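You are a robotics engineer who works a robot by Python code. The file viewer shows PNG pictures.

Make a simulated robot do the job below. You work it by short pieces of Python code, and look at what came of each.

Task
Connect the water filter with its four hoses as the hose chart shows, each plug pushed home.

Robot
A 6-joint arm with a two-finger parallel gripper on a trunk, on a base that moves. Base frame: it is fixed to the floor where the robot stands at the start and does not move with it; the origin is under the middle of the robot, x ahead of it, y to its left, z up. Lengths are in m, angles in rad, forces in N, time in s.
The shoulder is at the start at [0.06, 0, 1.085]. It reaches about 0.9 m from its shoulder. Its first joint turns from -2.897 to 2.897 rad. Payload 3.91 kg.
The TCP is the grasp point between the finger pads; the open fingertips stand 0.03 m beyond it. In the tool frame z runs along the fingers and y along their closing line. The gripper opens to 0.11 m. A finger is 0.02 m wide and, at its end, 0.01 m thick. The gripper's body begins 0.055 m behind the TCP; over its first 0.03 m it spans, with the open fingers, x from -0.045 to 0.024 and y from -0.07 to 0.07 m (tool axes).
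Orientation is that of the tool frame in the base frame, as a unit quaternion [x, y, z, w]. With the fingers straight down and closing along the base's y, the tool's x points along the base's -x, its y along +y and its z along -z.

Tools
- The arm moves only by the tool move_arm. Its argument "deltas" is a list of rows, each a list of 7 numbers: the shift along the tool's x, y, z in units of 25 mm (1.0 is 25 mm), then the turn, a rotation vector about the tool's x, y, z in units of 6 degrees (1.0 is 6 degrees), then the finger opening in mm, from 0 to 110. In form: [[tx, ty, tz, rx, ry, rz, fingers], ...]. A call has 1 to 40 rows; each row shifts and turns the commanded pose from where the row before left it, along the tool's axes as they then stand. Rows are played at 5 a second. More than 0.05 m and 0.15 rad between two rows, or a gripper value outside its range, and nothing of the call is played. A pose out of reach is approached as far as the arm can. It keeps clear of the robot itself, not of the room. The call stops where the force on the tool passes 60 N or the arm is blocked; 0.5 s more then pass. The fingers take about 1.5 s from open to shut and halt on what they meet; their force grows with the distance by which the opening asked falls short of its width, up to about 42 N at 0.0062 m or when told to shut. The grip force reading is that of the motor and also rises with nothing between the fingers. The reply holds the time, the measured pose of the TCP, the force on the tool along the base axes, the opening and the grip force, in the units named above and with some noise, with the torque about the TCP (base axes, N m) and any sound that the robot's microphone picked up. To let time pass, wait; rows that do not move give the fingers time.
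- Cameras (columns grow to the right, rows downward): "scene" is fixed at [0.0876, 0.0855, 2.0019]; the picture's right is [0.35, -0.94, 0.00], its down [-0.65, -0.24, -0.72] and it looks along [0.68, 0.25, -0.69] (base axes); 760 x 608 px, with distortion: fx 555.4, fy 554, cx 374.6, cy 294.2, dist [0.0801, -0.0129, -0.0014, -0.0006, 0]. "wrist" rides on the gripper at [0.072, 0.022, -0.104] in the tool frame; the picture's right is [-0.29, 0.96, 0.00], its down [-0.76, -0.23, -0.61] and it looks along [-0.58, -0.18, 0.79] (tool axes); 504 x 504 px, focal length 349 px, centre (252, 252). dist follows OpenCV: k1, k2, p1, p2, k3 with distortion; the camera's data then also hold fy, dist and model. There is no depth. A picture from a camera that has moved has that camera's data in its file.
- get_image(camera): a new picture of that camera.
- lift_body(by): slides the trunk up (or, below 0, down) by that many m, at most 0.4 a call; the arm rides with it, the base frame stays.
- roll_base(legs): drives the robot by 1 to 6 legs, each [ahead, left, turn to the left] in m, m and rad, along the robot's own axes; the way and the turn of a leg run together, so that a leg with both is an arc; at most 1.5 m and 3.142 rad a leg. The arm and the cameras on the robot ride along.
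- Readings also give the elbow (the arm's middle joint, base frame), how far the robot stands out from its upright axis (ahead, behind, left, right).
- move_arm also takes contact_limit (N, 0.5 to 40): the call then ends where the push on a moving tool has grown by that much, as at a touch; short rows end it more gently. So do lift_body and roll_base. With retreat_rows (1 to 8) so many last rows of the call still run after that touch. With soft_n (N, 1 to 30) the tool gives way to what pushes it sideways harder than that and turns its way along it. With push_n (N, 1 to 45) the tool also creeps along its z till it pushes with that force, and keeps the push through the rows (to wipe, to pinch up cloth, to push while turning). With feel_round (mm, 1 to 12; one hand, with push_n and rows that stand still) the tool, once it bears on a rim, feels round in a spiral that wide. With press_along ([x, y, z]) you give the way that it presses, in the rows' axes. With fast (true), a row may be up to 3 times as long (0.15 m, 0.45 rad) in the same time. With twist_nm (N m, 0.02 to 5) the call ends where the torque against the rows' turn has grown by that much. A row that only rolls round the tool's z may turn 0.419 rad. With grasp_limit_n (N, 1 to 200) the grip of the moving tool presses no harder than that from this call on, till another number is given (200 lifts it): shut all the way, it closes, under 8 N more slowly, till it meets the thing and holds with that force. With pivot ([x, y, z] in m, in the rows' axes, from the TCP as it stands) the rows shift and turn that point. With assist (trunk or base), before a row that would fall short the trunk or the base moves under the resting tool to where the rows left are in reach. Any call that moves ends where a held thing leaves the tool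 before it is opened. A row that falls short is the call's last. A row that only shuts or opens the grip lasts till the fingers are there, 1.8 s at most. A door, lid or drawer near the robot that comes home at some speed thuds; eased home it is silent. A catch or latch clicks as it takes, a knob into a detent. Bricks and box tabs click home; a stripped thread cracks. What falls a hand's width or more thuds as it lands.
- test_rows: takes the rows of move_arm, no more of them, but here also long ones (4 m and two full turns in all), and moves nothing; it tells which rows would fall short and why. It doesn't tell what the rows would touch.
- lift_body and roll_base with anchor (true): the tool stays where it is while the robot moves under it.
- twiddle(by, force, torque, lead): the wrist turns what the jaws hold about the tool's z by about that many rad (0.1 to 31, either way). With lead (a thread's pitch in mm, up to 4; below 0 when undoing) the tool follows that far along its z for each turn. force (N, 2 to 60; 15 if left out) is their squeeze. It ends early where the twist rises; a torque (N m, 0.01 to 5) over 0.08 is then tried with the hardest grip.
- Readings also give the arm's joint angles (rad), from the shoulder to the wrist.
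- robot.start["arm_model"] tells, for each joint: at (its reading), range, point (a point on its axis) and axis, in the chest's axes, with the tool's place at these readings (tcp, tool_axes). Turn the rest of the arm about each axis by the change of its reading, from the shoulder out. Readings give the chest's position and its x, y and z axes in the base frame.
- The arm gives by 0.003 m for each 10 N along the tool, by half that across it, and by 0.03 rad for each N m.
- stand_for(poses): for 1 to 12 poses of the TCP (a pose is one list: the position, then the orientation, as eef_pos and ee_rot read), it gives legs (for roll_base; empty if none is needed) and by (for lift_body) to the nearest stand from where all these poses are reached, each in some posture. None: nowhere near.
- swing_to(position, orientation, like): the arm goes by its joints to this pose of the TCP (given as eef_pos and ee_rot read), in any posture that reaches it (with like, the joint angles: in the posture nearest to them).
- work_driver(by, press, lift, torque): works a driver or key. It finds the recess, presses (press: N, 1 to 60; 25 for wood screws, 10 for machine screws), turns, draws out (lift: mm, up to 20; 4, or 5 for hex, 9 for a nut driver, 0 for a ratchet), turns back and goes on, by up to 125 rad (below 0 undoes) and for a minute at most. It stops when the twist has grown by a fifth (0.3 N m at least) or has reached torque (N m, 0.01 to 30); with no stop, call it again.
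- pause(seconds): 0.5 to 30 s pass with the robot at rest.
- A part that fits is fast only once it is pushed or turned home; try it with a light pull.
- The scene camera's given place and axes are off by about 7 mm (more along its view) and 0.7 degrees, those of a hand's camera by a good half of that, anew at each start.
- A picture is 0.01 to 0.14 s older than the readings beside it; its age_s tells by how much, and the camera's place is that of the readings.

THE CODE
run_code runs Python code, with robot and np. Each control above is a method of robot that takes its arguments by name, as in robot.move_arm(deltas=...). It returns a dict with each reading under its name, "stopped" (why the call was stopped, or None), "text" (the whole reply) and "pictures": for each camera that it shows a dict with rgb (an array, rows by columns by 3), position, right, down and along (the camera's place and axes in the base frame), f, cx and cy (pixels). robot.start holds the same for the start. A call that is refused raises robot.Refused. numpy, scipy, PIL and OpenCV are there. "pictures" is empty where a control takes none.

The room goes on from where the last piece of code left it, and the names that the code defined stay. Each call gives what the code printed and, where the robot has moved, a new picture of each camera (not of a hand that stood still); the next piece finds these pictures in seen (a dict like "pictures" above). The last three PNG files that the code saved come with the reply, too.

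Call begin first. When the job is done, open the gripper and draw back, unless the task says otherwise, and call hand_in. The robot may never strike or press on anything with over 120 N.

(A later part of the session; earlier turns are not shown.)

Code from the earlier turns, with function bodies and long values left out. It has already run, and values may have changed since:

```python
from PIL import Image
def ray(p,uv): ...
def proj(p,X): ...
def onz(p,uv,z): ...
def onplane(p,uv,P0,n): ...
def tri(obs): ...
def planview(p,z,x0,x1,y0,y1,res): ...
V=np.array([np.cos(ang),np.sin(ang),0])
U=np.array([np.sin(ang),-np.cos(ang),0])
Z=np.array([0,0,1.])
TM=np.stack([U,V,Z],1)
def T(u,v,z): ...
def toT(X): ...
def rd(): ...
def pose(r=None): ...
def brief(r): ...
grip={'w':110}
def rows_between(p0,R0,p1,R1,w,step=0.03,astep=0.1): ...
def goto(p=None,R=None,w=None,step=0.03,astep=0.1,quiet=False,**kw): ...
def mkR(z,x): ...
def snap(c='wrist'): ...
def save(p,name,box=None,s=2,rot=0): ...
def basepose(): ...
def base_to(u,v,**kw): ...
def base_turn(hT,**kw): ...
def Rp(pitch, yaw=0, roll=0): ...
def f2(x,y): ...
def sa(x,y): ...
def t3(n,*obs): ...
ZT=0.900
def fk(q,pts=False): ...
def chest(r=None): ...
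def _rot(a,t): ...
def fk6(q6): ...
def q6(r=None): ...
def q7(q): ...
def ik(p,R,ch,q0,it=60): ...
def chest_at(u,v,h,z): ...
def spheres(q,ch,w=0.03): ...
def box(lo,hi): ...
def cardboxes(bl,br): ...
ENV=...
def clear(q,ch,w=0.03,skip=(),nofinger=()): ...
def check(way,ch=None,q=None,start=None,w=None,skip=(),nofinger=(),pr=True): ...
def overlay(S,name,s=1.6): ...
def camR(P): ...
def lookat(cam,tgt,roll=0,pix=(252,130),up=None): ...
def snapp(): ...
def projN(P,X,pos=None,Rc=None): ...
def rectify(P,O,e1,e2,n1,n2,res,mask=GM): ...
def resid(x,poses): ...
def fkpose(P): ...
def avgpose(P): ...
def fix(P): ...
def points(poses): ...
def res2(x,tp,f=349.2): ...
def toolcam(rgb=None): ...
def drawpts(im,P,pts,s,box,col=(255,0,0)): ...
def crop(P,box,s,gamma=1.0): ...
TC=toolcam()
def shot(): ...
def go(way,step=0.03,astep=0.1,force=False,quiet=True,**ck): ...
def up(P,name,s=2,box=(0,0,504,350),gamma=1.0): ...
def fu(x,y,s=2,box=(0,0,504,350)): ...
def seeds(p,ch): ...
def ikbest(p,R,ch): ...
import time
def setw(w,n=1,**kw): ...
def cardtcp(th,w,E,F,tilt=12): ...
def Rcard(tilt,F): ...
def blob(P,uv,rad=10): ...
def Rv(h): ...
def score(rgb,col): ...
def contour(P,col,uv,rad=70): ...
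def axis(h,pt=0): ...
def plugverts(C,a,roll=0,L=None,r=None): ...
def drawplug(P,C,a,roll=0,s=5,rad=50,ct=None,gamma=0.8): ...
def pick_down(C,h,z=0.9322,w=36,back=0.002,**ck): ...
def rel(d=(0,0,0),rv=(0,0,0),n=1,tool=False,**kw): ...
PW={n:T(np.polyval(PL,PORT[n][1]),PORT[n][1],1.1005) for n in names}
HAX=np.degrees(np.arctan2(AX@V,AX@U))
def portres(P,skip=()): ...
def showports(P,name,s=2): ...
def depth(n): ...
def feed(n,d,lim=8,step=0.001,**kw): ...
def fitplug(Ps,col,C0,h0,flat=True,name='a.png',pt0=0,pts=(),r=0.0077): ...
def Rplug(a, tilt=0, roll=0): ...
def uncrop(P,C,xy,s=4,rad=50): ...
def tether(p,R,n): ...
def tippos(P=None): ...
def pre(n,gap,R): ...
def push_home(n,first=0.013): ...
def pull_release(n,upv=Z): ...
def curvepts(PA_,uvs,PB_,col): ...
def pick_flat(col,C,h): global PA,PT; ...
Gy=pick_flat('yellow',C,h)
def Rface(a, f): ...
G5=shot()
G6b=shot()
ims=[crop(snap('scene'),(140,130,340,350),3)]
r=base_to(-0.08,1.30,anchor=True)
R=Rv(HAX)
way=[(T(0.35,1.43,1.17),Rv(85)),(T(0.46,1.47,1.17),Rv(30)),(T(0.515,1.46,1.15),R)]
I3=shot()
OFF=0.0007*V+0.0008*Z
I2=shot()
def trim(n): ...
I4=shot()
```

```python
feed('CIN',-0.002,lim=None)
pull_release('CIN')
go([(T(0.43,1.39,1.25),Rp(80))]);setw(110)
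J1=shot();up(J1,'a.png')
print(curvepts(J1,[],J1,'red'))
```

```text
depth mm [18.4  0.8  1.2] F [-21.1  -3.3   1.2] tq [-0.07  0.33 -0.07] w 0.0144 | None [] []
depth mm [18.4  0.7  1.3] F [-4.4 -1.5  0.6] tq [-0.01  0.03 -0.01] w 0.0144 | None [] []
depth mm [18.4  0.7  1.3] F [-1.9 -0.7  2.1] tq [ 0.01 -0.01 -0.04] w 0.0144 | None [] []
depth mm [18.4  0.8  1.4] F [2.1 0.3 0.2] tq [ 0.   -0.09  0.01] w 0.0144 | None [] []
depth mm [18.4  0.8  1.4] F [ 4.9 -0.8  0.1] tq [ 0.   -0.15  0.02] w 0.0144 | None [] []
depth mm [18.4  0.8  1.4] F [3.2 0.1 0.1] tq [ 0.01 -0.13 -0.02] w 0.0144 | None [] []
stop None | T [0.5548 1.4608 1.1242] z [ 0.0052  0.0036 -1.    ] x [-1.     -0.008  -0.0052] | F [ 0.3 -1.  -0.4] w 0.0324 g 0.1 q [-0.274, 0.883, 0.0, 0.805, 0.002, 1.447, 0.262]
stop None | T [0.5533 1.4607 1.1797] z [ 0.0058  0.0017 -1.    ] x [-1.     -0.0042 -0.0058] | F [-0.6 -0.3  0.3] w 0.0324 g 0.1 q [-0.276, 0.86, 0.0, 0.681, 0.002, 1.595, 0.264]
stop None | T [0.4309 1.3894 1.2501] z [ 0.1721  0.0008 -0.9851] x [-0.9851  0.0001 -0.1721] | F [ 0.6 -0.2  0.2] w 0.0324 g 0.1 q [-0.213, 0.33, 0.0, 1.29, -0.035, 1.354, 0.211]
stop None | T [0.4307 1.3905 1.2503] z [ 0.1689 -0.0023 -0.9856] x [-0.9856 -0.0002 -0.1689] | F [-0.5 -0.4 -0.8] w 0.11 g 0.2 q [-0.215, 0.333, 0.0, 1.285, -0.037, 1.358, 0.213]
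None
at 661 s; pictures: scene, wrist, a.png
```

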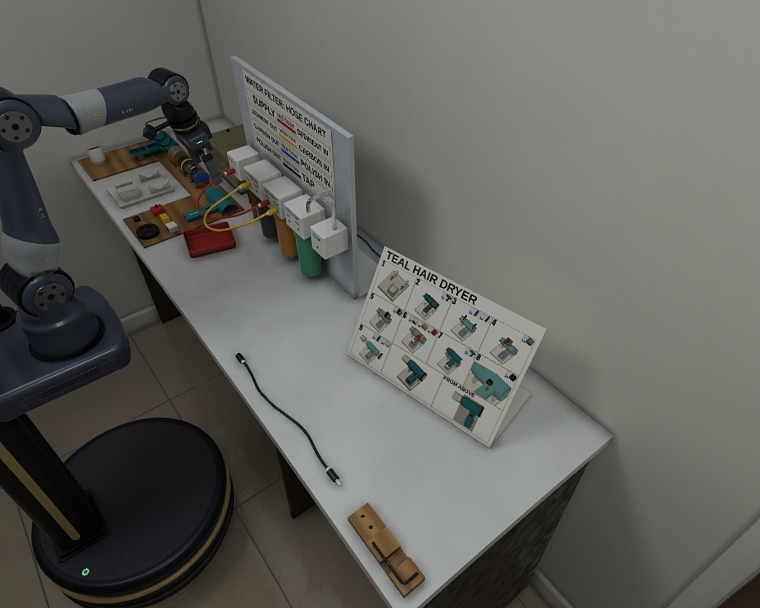

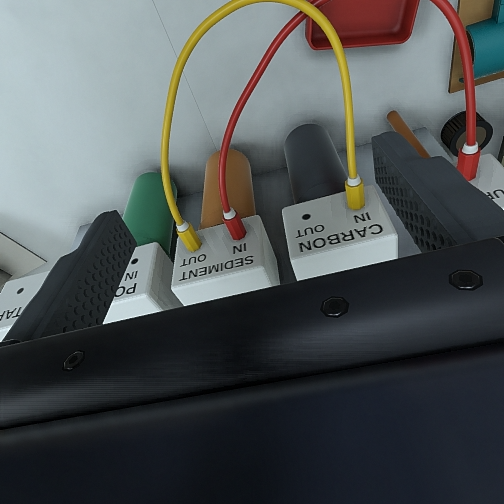

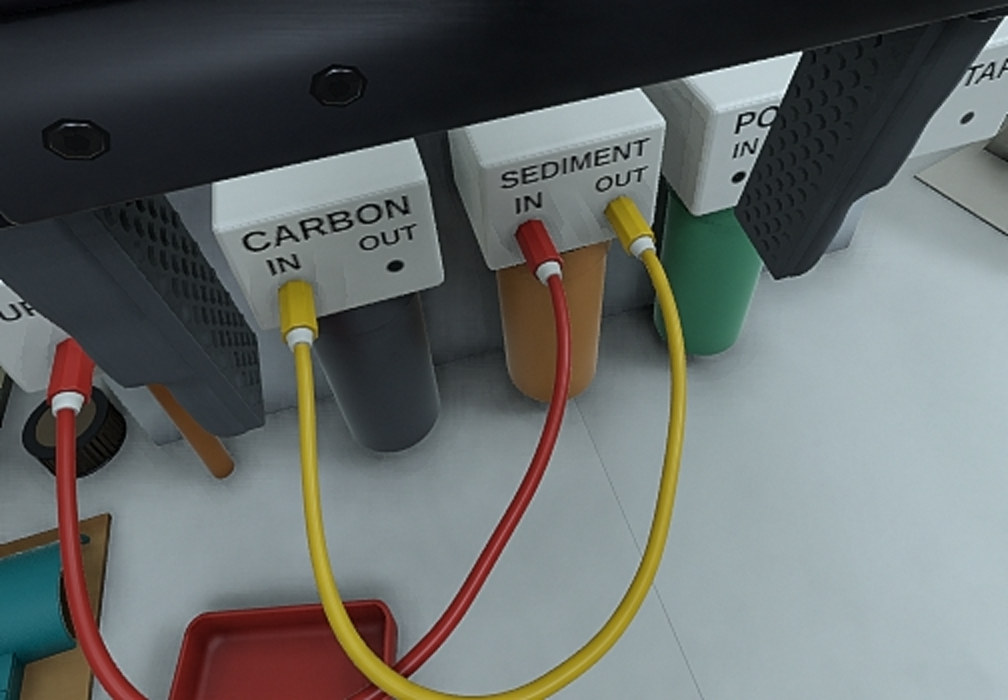

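```python
for uv in [(497,238),(252,293),(5,345)]: print(onplane(TC,uv,[0.024,0,0],np.array([1.,0,0])),onplane(TC,uv,[0,0,-0.055],np.array([0,0,1.])))
Sa=snap('scene');print(basepose())
for uv in [(88,287),(118,312),(131,345),(128,365)]: print([toT(onz(Sa,uv,z_)).round(3) for z_ in (0.98,0.93,0.88)])
go([(T(0.36,1.30,1.25),Rv(0))]);setw(26)
base_to(-0.12,0.9)
go([(T(0.36,0.70,1.28),Rp(60,-20))])
Sa=snap('scene');overlay(Sa,'a.png',s=1.6)
p,R=pose();uv=proj(Sa,p-R[:,2]*0.1);bx=(int(uv[0])-100,int(uv[1])-100,int(uv[0])+100,int(uv[1])+100)
im=np.ascontiguousarray(crop(Sa,bx,5,0.6))
drawpts(im,Sa,[p+R@[x,y,z] for x in(-0.024,0.024) for y in(-0.06,0.06) for z in(-0.07,-0.11)],5,bx);Image.fromarray(im).save('b.png')
```

```text
[ 0.024   0.0535 -0.0584] [ 0.0208  0.0556 -0.055 ]
[ 0.024   0.0114 -0.0584] [ 0.0208  0.0105 -0.055 ]
[ 0.024  -0.0439 -0.0574] [ 0.0218 -0.0474 -0.055 ]
(np.float64(-0.07994437537967407), np.float64(1.2994128315686102), np.float64(-0.003239916199645254))
[array([0.08 , 1.446, 0.98 ]), array([0.083, 1.511, 0.93 ]), array([0.085, 1.576, 0.88 ])]
[array([0.11 , 1.308, 0.98 ]), array([0.114, 1.366, 0.93 ]), array([0.118, 1.424, 0.88 ])]
[array([0.096, 1.18 , 0.98 ]), array([0.1  , 1.231, 0.93 ]), array([0.103, 1.283, 0.88 ])]
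[array([0.07 , 1.123, 0.98 ]), array([0.072, 1.172, 0.93 ]), array([0.074, 1.221, 0.88 ])]
stop None | T [0.3596 1.2991 1.2497] z [ 0.0071  0.0042 -1.    ] x [-1.     -0.0022 -0.0071] | F [ 0.8  1.1 -0.3] w 0.11 g 0.1 q [0.005, 0.204, 0.0, 1.435, 0.003, 1.496, -0.014]
stop None | T [0.3601 1.2991 1.2497] z [ 0.0044 -0.0008 -1.    ] x [-1.     -0.0023 -0.0044] | F [ 0.2 -0.1 -0.5] w 0.0255 g 0.1 q [0.003, 0.208, 0.0, 1.431, 0.0, 1.499, -0.01]
base [-0.125  0.902 -0.005] None
stop None | T [0.3614 0.7014 1.2805] z [ 0.4698 -0.1688 -0.8665] x [-0.8143  0.296  -0.4992] | F [ 0.6 -0.1  0.1] w 0.0255 g 0.0 q [0.464, 0.173, 0.0, 1.463, 0.079, 0.99, -0.152]
at 668 s; pictures: scene, wrist, a.png, b.png
```

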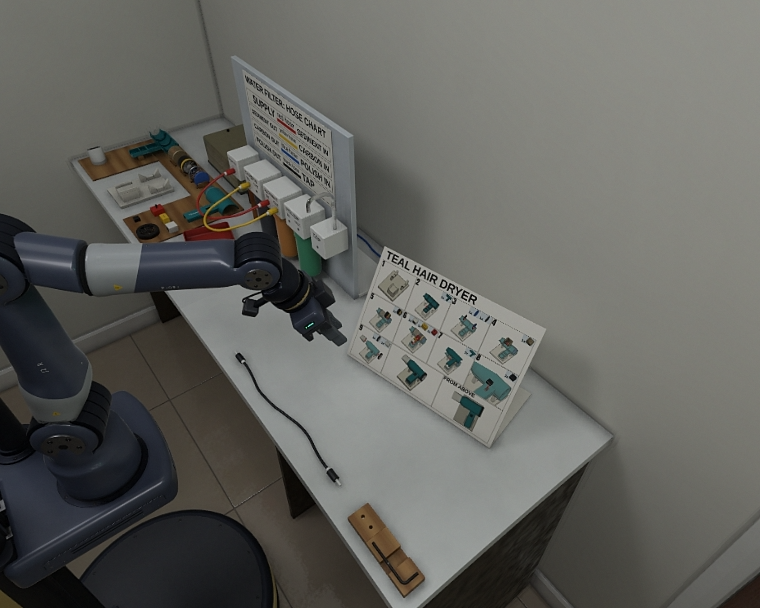

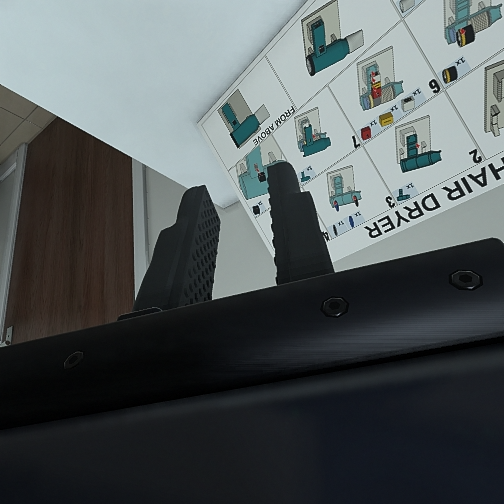

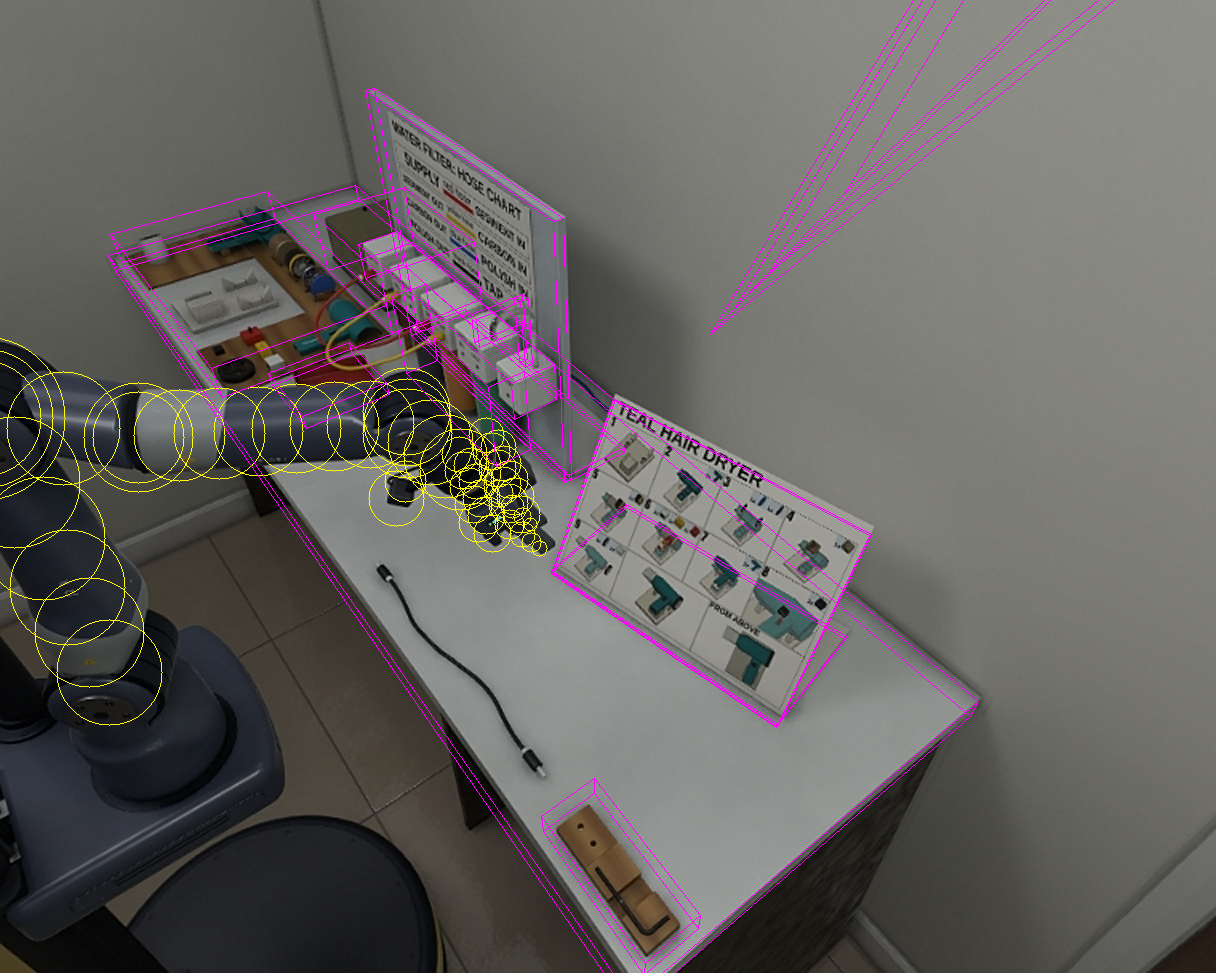

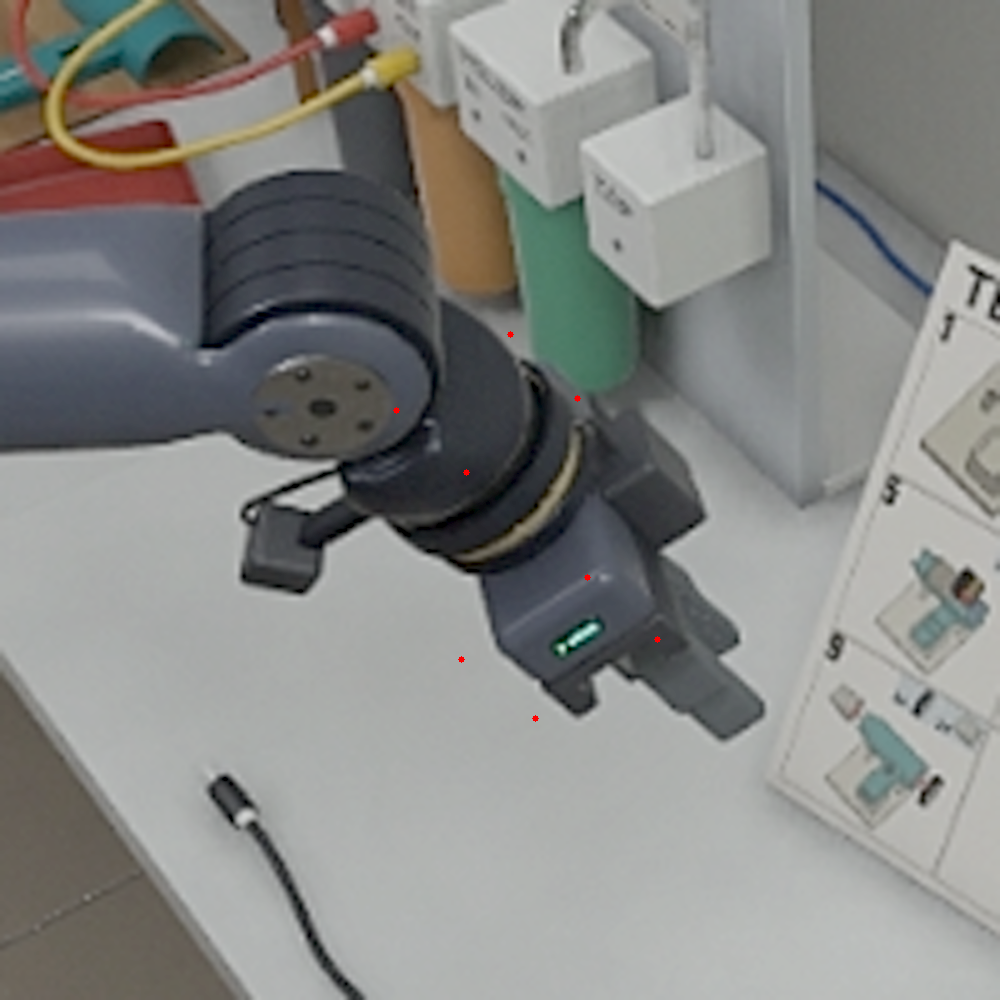

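```python
HAND=[]
for x in (-0.016,0.016):
    for y in (-0.048,-0.024,0,0.024,0.048):
        for z in (-0.064,-0.083,-0.102): HAND.append(([x,y,z],0.0105,'body'))
for y in (-0.012,0.012):
    for z in (-0.064,-0.095): HAND.append(([-0.036,y,z],0.0115,'body'))
for z in (-0.17,-0.15,-0.135): HAND.append(([0,0,z],0.039,'flange'))
HAND+= [([0.078,0.024,-0.113],0.024,'cam'),([0.058,0.018,-0.135],0.018,'cam')]
HP=np.array([h[0] for h in HAND]);HR=np.array([h[1] for h in HAND]);HN=[h[2] for h in HAND]
def spheres(q,ch,w=0.03):
    c,C=ch;p,R,P,A,Fr=fk6(q);S=[]
    sh,el,f0,wr=P[1],P[2],P[3],P[4]
    for t in np.linspace(0,1,6): S.append((sh+(el-sh)*t,0.06,'upper'))
    S.append((el,0.07,'elbow'))
    for t in np.linspace(0,1,3): S.append((el+(f0-el)*t,0.048,'fore0'))
    for t in np.linspace(0,1,12): S.append((f0+(wr-f0)*t,0.04,'fore'))
    for s in (-0.013,0.013): S.append((wr+A[4]*s,0.038,'wrist'))
    for s in (-1,1):
        for x in (-0.006,0.006):
            S.append((p+R@[x,s*(w/2+0.0035),0.026],0.0045,'finger'))
            S.append((p+R@[x,s*(w/2+0.006),0.022],0.0045,'finger'))
        for z,rr in ((0.005,0.012),(-0.015,0.013),(-0.04,0.014)): S.append((p+R@[0,s*(w/2+0.007),z],rr,'finger'))
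    X=np.vstack([np.array([s[0] for s in S]),p+HP@R.T])@C.T+c
    return X@TM,np.r_[[s[1] for s in S],HR],[s[2] for s in S]+HN
def blueR(a,b,yw,flip):
    Ry=_rot(Z,np.radians(yw));a,b=np.radians(a),np.radians(b)
    y=Ry@(np.cos(a)*U+np.sin(a)*Z);dn=Ry@(np.sin(a)*U-np.cos(a)*Z)
    z=np.cos(b)*dn+np.sin(b)*(Ry@V);return mkR(z,np.cross(y*flip,z))
def blueP(R,pb,w=0.024):
    # lowest finger corner 1 mm over the table; the leading-down corner region over the plug's middle
    cs=np.array([R@[x,s*y,z] for x in(-0.0095,0.0095) for s in(-1,1) for y,z in((w/2+0.001,0.03),(w/2+0.006,0.0295),(w/2+0.009,0.026))])
    zt=ZT+0.001-cs[:,2].min()
    lowx=-0.003 if R[2,0]>0 else 0.003
    # plug centre in tool = (lowx,0,zz) with the right height
    zz=(pb[2]-zt-R[2,0]*lowx)/R[2,2];return pb-R@[lowx,0,zz],zz
pb=T(0.8165,1.128,0.9075);out=[];t0=time.time()
ENV.pop('card1',None)
for flip in (-1,1):
 for bv in (0.85,0.92,1.0):
  ch=chest_at(0.01,bv,0,1.148);qs=np.array([-0.1,1.43,0.5,0.7,0.8,-1.9 if flip<0 else 1.2])
  for a_ in (5,10,15,20):
   for b_ in (20,28,36,45):
    for yw in (0,-12,-24,-36):
        R=blueR(a_,b_,yw,flip);p,zz=blueP(R,pb);q,e=ik(p,R,ch,qs,25)
        if e>0.0005 or q[2]<0.2: continue
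        cl=clear(q,ch,0.024,nofinger=('table','board'))
        out.append((min(v[0] for v in cl.values()),round(zz,4),a_,b_,yw,flip,bv,q.round(2),{k:v for k,v in cl.items() if v[0]<0.03}))
print(time.time()-t0,len(out))
for o in sorted(out,key=lambda o:-o[0])[:10]: print(o)
print()
for o in sorted([o for o in out if o[1]<0.0275],key=lambda o:-o[0])[:10]: print(o)
```

```text
3.1737210750579834 215
(0.02, np.float64(0.0333), 15, 45, -24, -1, 0.92, array([-0.12,  1.39,  0.62,  0.92,  0.71, -1.74]), {'table': (0.026, 'cam'), 'wall': (0.022, 'finger'), 'board': (0.023, 'fore'), 'card2': (0.02, 'fore')})
(0.02, np.float64(0.0333), 15, 45, -24, 1, 0.92, array([-0.12,  1.39,  0.62,  0.92,  0.71,  1.4 ]), {'wall': (0.022, 'finger'), 'board': (0.023, 'fore'), 'card2': (0.02, 'fore')})
(0.019, np.float64(0.0312), 10, 45, -24, -1, 1.0, array([ 0.02,  1.42,  0.55,  0.89,  0.89, -1.73]), {'table': (0.027, 'cam'), 'wall': (0.019, 'finger'), 'board': (0.022, 'fore'), 'card2': (0.025, 'fore')})
(0.019, np.float64(0.0312), 10, 45, -24, 1, 1.0, array([0.02, 1.42, 0.55, 0.89, 0.89, 1.42]), {'wall': (0.019, 'finger'), 'board': (0.022, 'fore'), 'card2': (0.025, 'fore')})
(0.018, np.float64(0.0333), 15, 45, -24, -1, 1.0, array([ 0.01,  1.38,  0.66,  0.95,  0.79, -1.86]), {'table': (0.026, 'cam'), 'wall': (0.022, 'finger'), 'board': (0.018, 'fore')})
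(0.018, np.float64(0.0333), 15, 45, -24, 1, 1.0, array([0.01, 1.38, 0.65, 0.95, 0.79, 1.28]), {'wall': (0.022, 'finger'), 'board': (0.018, 'fore')})
(0.017, np.float64(0.029), 5, 45, -36, -1, 0.85, array([-0.24,  1.44,  0.51,  0.75,  0.65, -1.23]), {'table': (0.029, 'cam'), 'wall': (0.019, 'finger'), 'board': (0.017, 'fore'), 'card2': (0.021, 'fore')})
(0.017, np.float64(0.0338), 20, 36, -12, -1, 0.85, array([-0.24,  1.47,  0.4 ,  0.61,  0.79, -1.57]), {'wall': (0.02, 'finger'), 'board': (0.017, 'fore'), 'card2': (0.02, 'fore')})
(0.017, np.float64(0.0355), 20, 45, -24, -1, 0.92, array([-0.13,  1.35,  0.72,  1.  ,  0.61, -1.89]), {'table': (0.024, 'cam'), 'wall': (0.025, 'finger'), 'board': (0.017, 'fore'), 'card2': (0.027, 'fore')})
(0.017, np.float64(0.029), 5, 45, -36, 1, 0.85, array([-0.24,  1.44,  0.51,  0.75,  0.65,  1.91]), {'wall': (0.019, 'finger'), 'board': (0.017, 'fore'), 'card2': (0.021, 'fore')})

(-0.02, np.float64(0.0274), 5, 28, -24, -1, 1.0, array([-0.06,  1.52,  0.22,  0.44,  1.13, -1.25]), {'wall': (0.002, 'body'), 'board': (-0.02, 'fore'), 'blocks': (-0.006, 'fore'), 'tap': (0.021, 'fore')})
(-0.02, np.float64(0.0274), 5, 28, -24, 1, 1.0, array([-0.06,  1.52,  0.22,  0.44,  1.13,  1.89]), {'wall': (0.002, 'body'), 'board': (-0.02, 'fore'), 'blocks': (-0.006, 'fore'), 'tap': (0.021, 'fore')})
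(-0.025, np.float64(0.0274), 5, 28, -36, -1, 0.92, array([-0.2 ,  1.48,  0.29,  0.32,  0.97, -0.9 ]), {'wall': (0.011, 'body'), 'board': (-0.025, 'fore'), 'blocks': (-0.009, 'fore'), 'tap': (0.021, 'fore')})
(-0.025, np.float64(0.0274), 5, 28, -36, 1, 0.92, array([-0.2 ,  1.48,  0.29,  0.32,  0.97,  2.24]), {'wall': (0.003, 'cam'), 'board': (-0.025, 'fore'), 'blocks': (-0.009, 'fore'), 'tap': (0.021, 'fore')})
(-0.034, np.float64(0.0274), 5, 28, -36, -1, 1.0, array([-0.08,  1.43,  0.41,  0.39,  0.95, -1.06]), {'wall': (0.011, 'body'), 'board': (-0.034, 'fore'), 'blocks': (-0.019, 'fore'), 'tap': (0.007, 'fore')})
(-0.034, np.float64(0.0274), 5, 28, -36, 1, 1.0, array([-0.08,  1.43,  0.41,  0.39,  0.95,  2.09]), {'wall': (0.003, 'cam'), 'board': (-0.034, 'fore'), 'blocks': (-0.019, 'fore'), 'tap': (0.007, 'fore')})
at 668 s; pictures: none, as the robot has not moved
```

```python
pb=T(0.8165,1.125,0.9075);out=[]
for flip in (-1,1):
 for bv in (0.88,0.92,0.96,1.0):
  ch=chest_at(0.01,bv,0,1.148);qs=np.array([-0.1,1.43,0.5,0.7,0.8,-1.7 if flip<0 else 1.4])
  for a_ in (2,5,8):
   for b_ in (40,43,46,50):
    for yw in (-20,-25,-30,-35):
        R=blueR(a_,b_,yw,flip);p,zz=blueP(R,pb);q,e=ik(p,R,ch,qs,25)
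        if e>0.0005 or q[2]<0.25: continue
        cl=clear(q,ch,0.024,nofinger=('table','board','wall'))
        out.append((min(v[0] for v in cl.values()),round(zz,4),a_,b_,yw,flip,bv,q.round(2),{k:v for k,v in cl.items() if v[0]<0.035}))
for o in sorted(out,key=lambda o:-o[0]+3*o[1])[:8]: print(o)
from scipy.optimize import minimize
def plan(ch,flip,a0,b0,y0,q):
    R=blueR(a0,b0,y0,flip);p,zz=blueP(R,pb);W=[(p,R),(p-0.03*R[:,2],R)]
    x=np.r_[toT(W[-1][0])[:2],a0/300,b0/300,y0/300];z=W[-1][0][2]
    while z<1.33:
        z+=0.04;xp=x.copy()
        def cost(x):
            qq,e=ik(T(x[0],x[1],z),blueR(*(x[2:]*300),flip),ch,q,15);cl=np.array([v[0] for v in clear(qq,ch,0.024).values()])
            return np.sum(np.exp(-cl/0.012))+100*e+max(0,0.45-qq[2])+max(0,0.4-qq[4])+30*np.sum((x-xp)**2)
        x=minimize(cost,xp,method='Nelder-Mead',options=dict(initial_simplex=np.vstack([xp,xp+0.015*np.eye(5)]),maxfev=120)).x
        W.append((T(x[0],x[1],z),blueR(*(x[2:]*300),flip)));q,e=ik(*W[-1],ch,q)
    return W[::-1],q
ch=chest_at(0.01,0.94,0,1.148)
for flip in (1,-1):
    W,q=plan(ch,flip,5,45,-28,np.array([-0.1,1.43,0.5,0.7,0.8,-1.7 if flip<0 else 1.4]))
    print(flip,toT(W[0][0]),toT(W[0][1][:,2]));check(W[1:],ch=ch,q=q,start=W[0],w=0.024,nofinger=('table',))
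    if flip==1: WB=W
```

```text
(0.021, np.float64(0.028), 2, 46, -35, -1, 0.96, array([-0.05,  1.41,  0.59,  0.89,  0.79, -1.46]), {'table': (0.027, 'cam'), 'wall': (0.021, 'body'), 'board': (0.022, 'fore'), 'card2': (0.024, 'fore')})
(0.021, np.float64(0.028), 2, 46, -35, 1, 0.96, array([-0.05,  1.41,  0.59,  0.89,  0.79,  1.68]), {'wall': (0.021, 'body'), 'board': (0.022, 'fore'), 'card2': (0.024, 'fore')})
(0.019, np.float64(0.0278), 2, 43, -35, -1, 0.88, array([-0.18,  1.45,  0.47,  0.73,  0.76, -1.21]), {'table': (0.034, 'cam'), 'wall': (0.019, 'body'), 'board': (0.021, 'fore'), 'card2': (0.019, 'fore')})
(0.019, np.float64(0.0278), 2, 43, -35, -1, 0.92, array([-0.12,  1.42,  0.52,  0.77,  0.78, -1.3 ]), {'table': (0.034, 'cam'), 'wall': (0.019, 'body'), 'board': (0.019, 'fore'), 'blocks': (0.034, 'fore'), 'card2': (0.025, 'fore')})
(0.019, np.float64(0.0278), 2, 43, -35, 1, 0.88, array([-0.18,  1.45,  0.47,  0.73,  0.76,  1.93]), {'wall': (0.019, 'body'), 'board': (0.022, 'fore'), 'card2': (0.019, 'fore')})
(0.019, np.float64(0.0278), 2, 43, -35, 1, 0.92, array([-0.12,  1.43,  0.52,  0.77,  0.78,  1.84]), {'wall': (0.019, 'body'), 'board': (0.019, 'fore'), 'blocks': (0.034, 'fore'), 'card2': (0.025, 'fore')})
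(0.019, np.float64(0.028), 2, 46, -35, -1, 0.92, array([-0.11,  1.42,  0.56,  0.87,  0.75, -1.4 ]), {'table': (0.027, 'cam'), 'wall': (0.021, 'body'), 'board': (0.025, 'fore'), 'card2': (0.019, 'fore')})
(0.019, np.float64(0.028), 2, 46, -35, -1, 1.0, array([ 0.01,  1.41,  0.59,  0.91,  0.83, -1.52]), {'table': (0.027, 'cam'), 'wall': (0.021, 'body'), 'board': (0.019, 'fore'), 'blocks': (0.032, 'fore'), 'card2': (0.028, 'fore')})
1 [0.7521 1.0069 1.3512] [ 0.4407  0.7706 -0.4604]
  -> [0.761 1.012 1.311] err 0.0000 dq 0.03 q5min 1.36 [0.13 0.94 0.45 0.95 1.36 1.68] {}
  -> [0.769 1.02  1.271] err 0.0000 dq 0.03 q5min 1.34 [0.11 0.99 0.45 0.91 1.34 1.67] {}
  -> [0.777 1.033 1.231] err 0.0000 dq 0.03 q5min 1.29 [0.08 1.02 0.48 0.85 1.29 1.66] {'wall': (0.046, 'body'), 'board': (0.047, 'body')}
  -> [0.781 1.049 1.191] err 0.0000 dq 0.04 q5min 1.21 [0.04 1.05 0.54 0.83 1.21 1.65] {'wall': (0.042, 'body'), 'board': (0.042, 'body')}
  -> [0.787 1.064 1.151] err 0.0000 dq 0.04 q5min 1.12 [0.01 1.08 0.57 0.78 1.12 1.67] {'wall': (0.035, 'body'), 'board': (0.037, 'body')}
  -> [0.79  1.083 1.111] err 0.0000 dq 0.04 q5min 1.07 [-0.04  1.13  0.57  0.7   1.07  1.71] {'wall': (0.031, 'body'), 'board': (0.034, 'body')}
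  -> [0.792 1.1   1.071] err 0.0000 dq 0.04 q5min 0.99 [-0.07  1.17  0.6   0.7   0.99  1.75] {'wall': (0.03, 'body'), 'board': (0.031, 'body'), 'blocks': (0.049, 'body'), 'card2': (0.045, 'wrist')}
  -> [0.79  1.105 1.031] err 0.0000 dq 0.05 q5min 0.89 [-0.08  1.2   0.66  0.73  0.89  1.72] {'wall': (0.032, 'body'), 'board': (0.024, 'fore'), 'blocks': (0.043, 'body'), 'card2': (0.027, 'fore')}
  -> [0.786 1.106 0.991] err 0.0000 dq 0.04 q5min 0.80 [-0.09  1.24  0.72  0.79  0.8   1.66] {'wall': (0.036, 'body'), 'board': (0.021, 'body'), 'blocks': (0.037, 'fore'), 'card2': (0.02, 'fore')}
  -> [0.795 1.092 0.951] err 0.0000 dq 0.06 q5min 0.83 [-0.05  1.36  0.62  0.87  0.85  1.58] {'wall': (0.028, 'body'), 'board': (0.011, 'finger'), 'blocks': (0.048, 'fore'), 'card2': (0.0, 'fore')}
  -> [0.806 1.11  0.93 ] err 0.0000 dq 0.06 q5min 0.85 [-0.07  1.44  0.5   0.85  0.86  1.63] {'table': (0.037, 'body'), 'wall': (0.016, 'body'), 'board': (0.002, 'finger'), 'blocks': (0.044, 'fore'), 'card2': (0.008, 'fore')}
-1 [0.7714 1.0341 1.3512] [ 0.4718  0.8131 -0.3411]
  -> [0.781 1.053 1.311] err 0.0000 dq 0.02 q5min 1.24 [ 0.08  0.98  0.45  1.07  1.24 -1.4 ] {'wall': (0.043, 'finger'), 'board': (0.04, 'body')}
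  -> [0.784 1.074 1.271] err 0.0000 dq 0.04 q5min 1.23 [ 0.03  1.01  0.45  0.96  1.23 -1.38] {'wall': (0.04, 'finger'), 'board': (0.034, 'body')}
  -> [0.787 1.092 1.231] err 0.0000 dq 0.08 q5min 1.20 [-0.02  1.04  0.45  0.81  1.2  -1.35] {'wall': (0.037, 'finger'), 'board': (0.029, 'body')}
  -> [0.791 1.092 1.191] err 0.0000 dq 0.02 q5min 1.18 [-0.03  1.08  0.47  0.78  1.18 -1.38] {'wall': (0.032, 'body'), 'board': (0.031, 'body')}
  -> [0.79  1.093 1.151] err 0.0000 dq 0.03 q5min 1.13 [-0.03  1.11  0.53  0.79  1.13 -1.43] {'wall': (0.032, 'body'), 'board': (0.034, 'body'), 'card2': (0.042, 'cam')}
  -> [0.792 1.089 1.111] err 0.0000 dq 0.03 q5min 1.08 [-0.03  1.14  0.56  0.78  1.08 -1.46] {'wall': (0.029, 'body'), 'board': (0.035, 'body'), 'card2': (0.042, 'cam')}
  -> [0.793 1.099 1.071] err 0.0000 dq 0.04 q5min 1.00 [-0.06  1.18  0.58  0.71  1.   -1.38] {'wall': (0.028, 'body'), 'board': (0.032, 'body'), 'card2': (0.044, 'fore')}
  -> [0.789 1.104 1.031] err 0.0000 dq 0.06 q5min 0.88 [-0.08  1.2   0.68  0.74  0.88 -1.42] {'wall': (0.032, 'body'), 'board': (0.025, 'fore'), 'blocks': (0.042, 'body'), 'card2': (0.026, 'fore')}
  -> [0.787 1.108 0.991] err 0.0000 dq 0.04 q5min 0.81 [-0.09  1.25  0.71  0.8   0.81 -1.49] {'wall': (0.036, 'body'), 'board': (0.021, 'fore'), 'blocks': (0.037, 'fore'), 'card2': (0.02, 'fore')}
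  -> [0.795 1.092 0.951] err 0.0000 dq 0.06 q5min 0.83 [-0.05  1.36  0.62  0.87  0.85 -1.56] {'wall': (0.028, 'body'), 'board': (0.011, 'finger'), 'blocks': (0.048, 'fore'), 'card2': (0.0, 'fore')}
  -> [0.806 1.11  0.93 ] err 0.0000 dq 0.06 q5min 0.85 [-0.07  1.44  0.5   0.85  0.86 -1.51] {'table': (0.029, 'cam'), 'wall': (0.016, 'body'), 'board': (0.002, 'finger'), 'blocks': (0.044, 'fore'), 'card2': (0.008, 'fore')}
at 668 s; pictures: none, as the robot has not moved
```

```python
r=base_to(-0.08,0.96);r=base_to(0.005,0.96,contact_limit=10)
print(r['text'])
def plan(ch,flip,a0,b0,y0,q):
    R=blueR(a0,b0,y0,flip);p,zz=blueP(R,pb,0.034);W=[(p,R),(p+0.025*Z,R)]
    x=np.r_[toT(W[-1][0])[:2],a0/300,b0/300,y0/300];z=W[-1][0][2]
    while z<1.30:
        z+=0.04;xp=x.copy()
        def cost(x):
            qq,e=ik(T(x[0],x[1],z),blueR(*(x[2:]*300),flip),ch,q,15);cl=np.array([v[0] for v in clear(qq,ch,0.034).values()])
            return np.sum(np.exp(-cl/0.012))+100*e+max(0,0.45-qq[2])+max(0,0.4-qq[4])+30*np.sum((x-xp)**2)
        x=minimize(cost,xp,method='Nelder-Mead',options=dict(initial_simplex=np.vstack([xp,xp+0.015*np.eye(5)]),maxfev=120)).x
        W.append((T(x[0],x[1],z),blueR(*(x[2:]*300),flip)));q,e=ik(*W[-1],ch,q)
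    return W[::-1],q
WB,q=plan(chest(),1,2,46,-34,np.array([-0.1,1.43,0.5,0.7,0.8,1.6]))
grip['w']=34
lead=[(T(0.55,0.88,1.34),Rp(45,20,90)),(T(0.68,0.92,1.34),WB[0][1])]
check(lead+WB,nofinger=('table',))
```

```text
base [-0.08   0.959 -0.011] None
base [ 0.01   0.959 -0.007] None
clock: 672.2
eef_pos: [0.8253, 0.3726, 1.2797]
ee_rot: [0.428, 0.866, -0.113, 0.232]
force: [0.8, 0.6, -0.2]
ft_torque: [0.01, 0.04, -0.01]
gripper_width: 0.0255
grasp_force: 0.0
joint angles: [0.464, 0.173, 0.0, 1.461, 0.079, 0.99, -0.152]
elbow: [0.5947, 0.7405, 1.5114]
trunk travel left (down, up): [-0.585, 0.005]
robot x, y, heading: [0.5278, 0.8009, -0.579]
stands out: [0.514, 0.296, 0.296, 0.296]
chest position: [0.5272, 0.8039, 1.1444]
chest axes: [[0.8365, -0.548, -0.0003], [0.548, 0.8365, -0.0002], [0.0003, 0.0, 1.0]]
  -> [0.55 0.88 1.34] err 0.0000 dq 0.05 q5min 1.01 [0.35 0.17 1.38 0.57 1.02 0.7 ] {}
  -> [0.68 0.92 1.34] err 0.0000 dq 0.05 q5min 1.06 [0.37 0.77 0.71 1.13 1.53 1.51] {}
  -> [0.759 1.026 1.314] err 0.0000 dq 0.05 q5min 1.38 [0.16 0.96 0.45 1.09 1.38 1.66] {'board': (0.049, 'body')}
  -> [0.769 1.041 1.274] err 0.0000 dq 0.03 q5min 1.35 [0.13 1.01 0.45 1.04 1.35 1.66] {'board': (0.042, 'body')}
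  -> [0.778 1.056 1.234] err 0.0000 dq 0.05 q5min 1.31 [0.08 1.05 0.45 0.94 1.31 1.72] {'wall': (0.041, 'finger'), 'board': (0.039, 'body')}
  -> [0.781 1.071 1.194] err 0.0000 dq 0.04 q5min 1.29 [0.05 1.09 0.45 0.86 1.29 1.75] {'wall': (0.038, 'body'), 'board': (0.037, 'body')}
  -> [0.784 1.087 1.154] err 0.0000 dq 0.05 q5min 1.23 [0.   1.12 0.47 0.77 1.23 1.78] {'wall': (0.034, 'body'), 'board': (0.034, 'body')}
  -> [0.785 1.111 1.114] err 0.0000 dq 0.03 q5min 1.20 [-0.04  1.17  0.47  0.72  1.2   1.86] {'wall': (0.03, 'body'), 'board': (0.029, 'body')}
  -> [0.784 1.112 1.074] err 0.0000 dq 0.03 q5min 1.14 [-0.04  1.21  0.51  0.74  1.14  1.8 ] {'wall': (0.031, 'body'), 'board': (0.03, 'body'), 'blocks': (0.046, 'body'), 'card2': (0.047, 'fore')}
  -> [0.783 1.117 1.034] err 0.0000 dq 0.04 q5min 1.06 [-0.05  1.24  0.57  0.78  1.06  1.78] {'wall': (0.032, 'body'), 'board': (0.026, 'fore'), 'blocks': (0.044, 'body'), 'card2': (0.026, 'fore')}
  -> [0.784 1.121 0.994] err 0.0000 dq 0.09 q5min 0.89 [-0.06  1.26  0.69  0.9   0.89  1.64] {'wall': (0.035, 'body'), 'board': (0.022, 'body'), 'blocks': (0.037, 'fore'), 'card2': (0.018, 'fore')}
  -> [0.806 1.11  0.954] err 0.0000 dq 0.04 q5min 0.83 [-0.05  1.37  0.58  0.86  0.83  1.71] {'wall': (0.014, 'finger'), 'board': (0.018, 'finger'), 'blocks': (0.037, 'fore'), 'card2': (0.02, 'fore')}
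  -> [0.806 1.11  0.929] err 0.0000 dq 0.02 q5min 0.82 [-0.05  1.41  0.56  0.88  0.82  1.68] {'table': (0.036, 'body'), 'wall': (0.014, 'finger'), 'board': (0.001, 'finger'), 'blocks': (0.039, 'fore'), 'card2': (0.021, 'fore')}
at 672 s; pictures: scene, wrist
```

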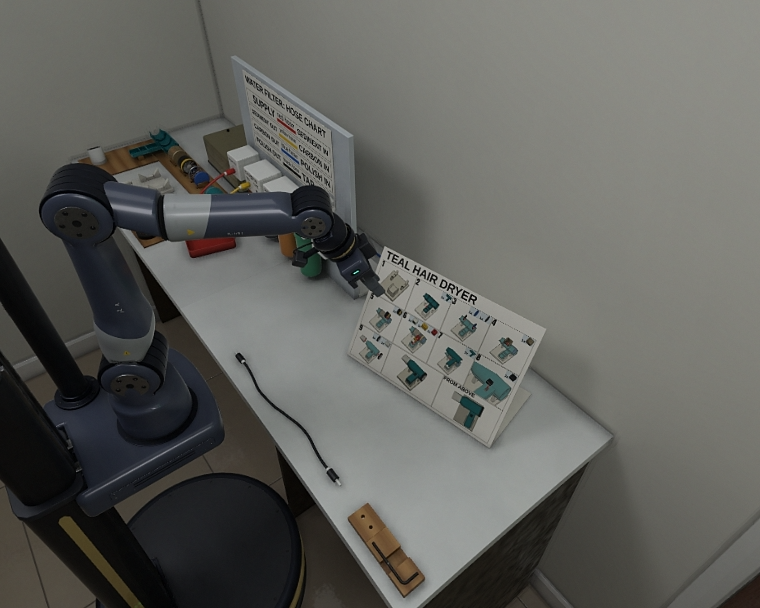

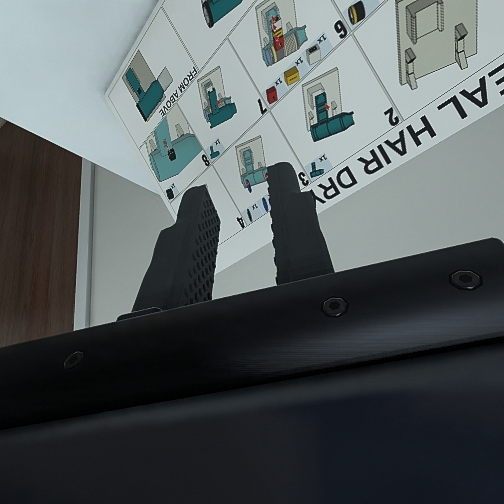

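```python
go(lead,step=0.02,astep=0.06)
for p,R in WB[:4]:
    r=goto(p,R,step=0.01,astep=0.04,contact_limit=5,quiet=True)
    assert not r['stopped']
brief(r)
B1=shot();save(B1,'a.png',box=(0,0,504,350),s=2)
overlay(snap('scene'),'b.png')
```

```text
stop None | T [0.6779 0.92   1.3419] z [ 0.3957  0.8197 -0.4141] x [0.018  0.4439 0.8959] | F [-0.1  0.5 -0.2] w 0.0336 g 0.0 q [0.37, 0.761, 0.0, 0.726, 1.141, 1.539, 1.497]
stop None | T [0.7805 1.0711 1.1943] z [ 0.338   0.7079 -0.6202] x [0.1714 0.6016 0.7802] | F [-0.4  0.2 -0.4] w 0.0336 g 0.2 q [0.045, 1.072, 0.0, 0.48, 0.859, 1.281, 1.733]
at 695 s; pictures: scene, wrist, a.png, b.png
```

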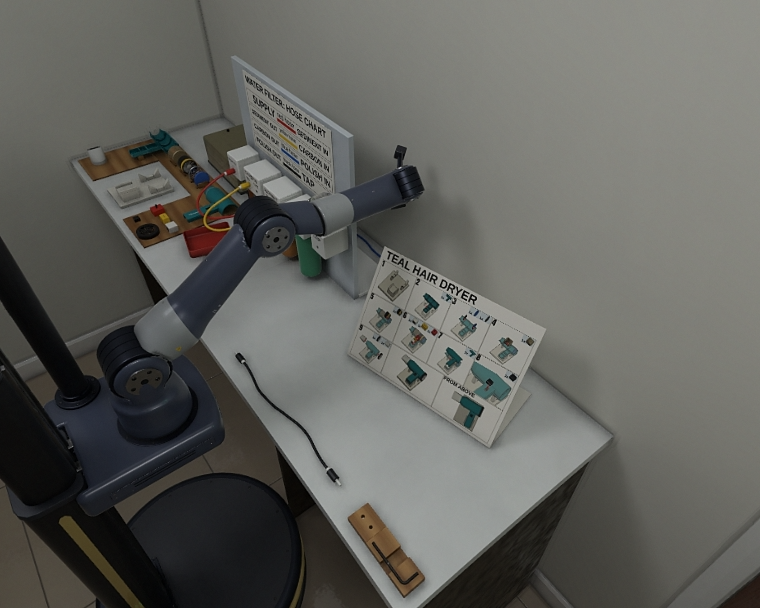

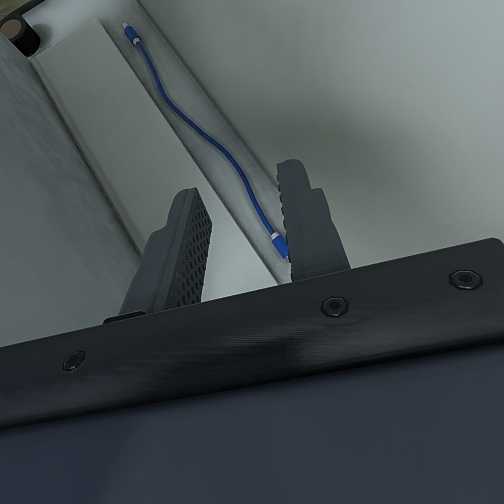

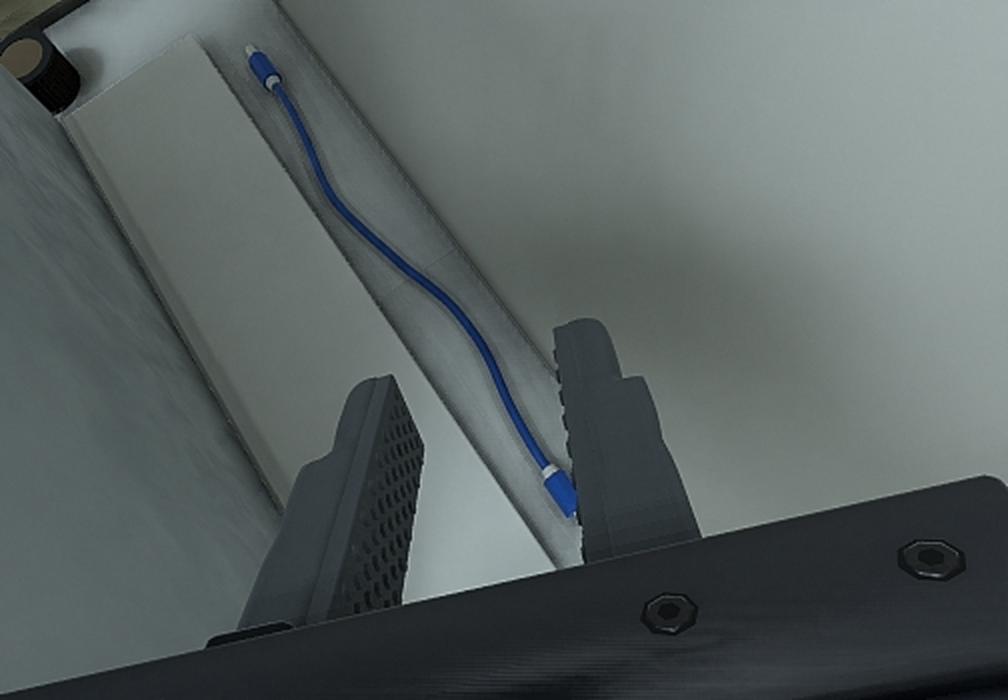

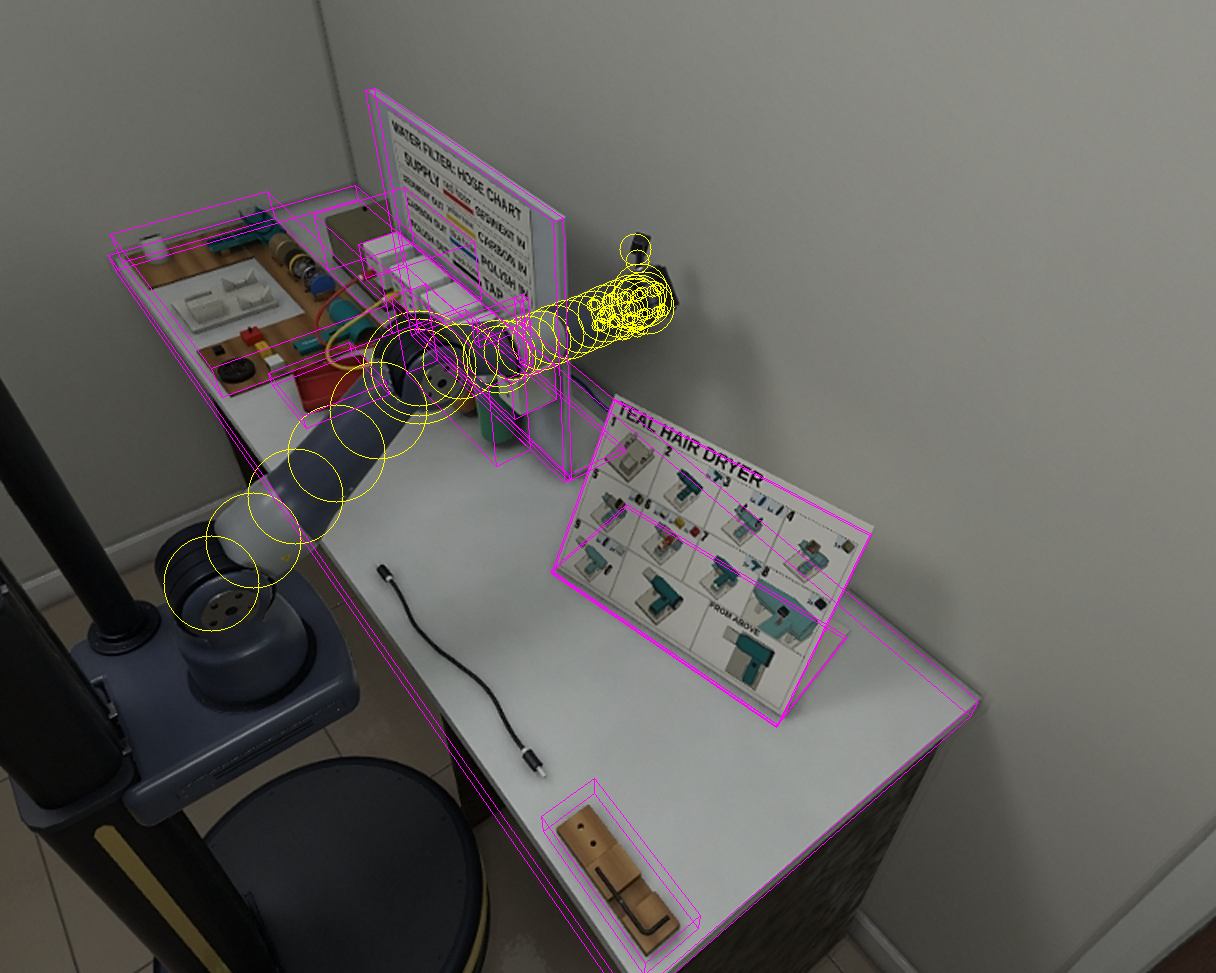

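```python
for n,uv,z_ in [('foot',(280,283),0.913),('foot',(190,150),0.913),('wall',(275,184),0.9),('wall',(230,124),0.9),('boardback',(137,255),0.913),('plug',(281,246),0.908),('far',(131,34),0.908)]: print(n,toT(onz(B1,uv,z_)))
for p,R in WB[4:9]:
    r=goto(p,R,step=0.006,astep=0.03,contact_limit=4,quiet=True)
    assert not r['stopped']
    print(toT(pose()[0]),{k:v for k,v in clear(q6(),chest(),0.034).items() if v[0]<0.04},r['chest position'])
B2=shot();save(B2,'a.png',box=(0,0,504,350),s=2)
save(snap('scene'),'b.png',box=(280,160,460,340),s=5)
```

```text
foot [0.7894 1.0914 0.913 ]
foot [0.7887 1.3053 0.913 ]
wall [0.8552 1.2035 0.9   ]
wall [0.8543 1.314  0.9   ]
boardback [0.66   1.2206 0.913 ]
plug [0.8153 1.1288 0.908 ]
far [0.8126 1.5349 0.908 ]
[0.7843 1.0888 1.1531] {'wall': (0.035, 'body'), 'board': (0.032, 'body')} [0.5286, 0.8024, 1.1444]
[0.7827 1.1105 1.1159] {'wall': (0.032, 'body'), 'board': (0.028, 'body')} [0.5285, 0.8024, 1.1444]
[0.7844 1.111  1.0732] {'wall': (0.031, 'body'), 'board': (0.029, 'body')} [0.5286, 0.8024, 1.1444]
[0.7833 1.1175 1.035 ] {'wall': (0.033, 'body'), 'board': (0.026, 'fore'), 'card2': (0.026, 'fore')} [0.5286, 0.8025, 1.1444]
[0.783  1.1217 0.9938] {'wall': (0.037, 'finger'), 'board': (0.021, 'body'), 'blocks': (0.037, 'fore'), 'card2': (0.02, 'fore')} [0.5286, 0.8025, 1.1444]
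at 706 s; pictures: scene, wrist, a.png, b.png
```

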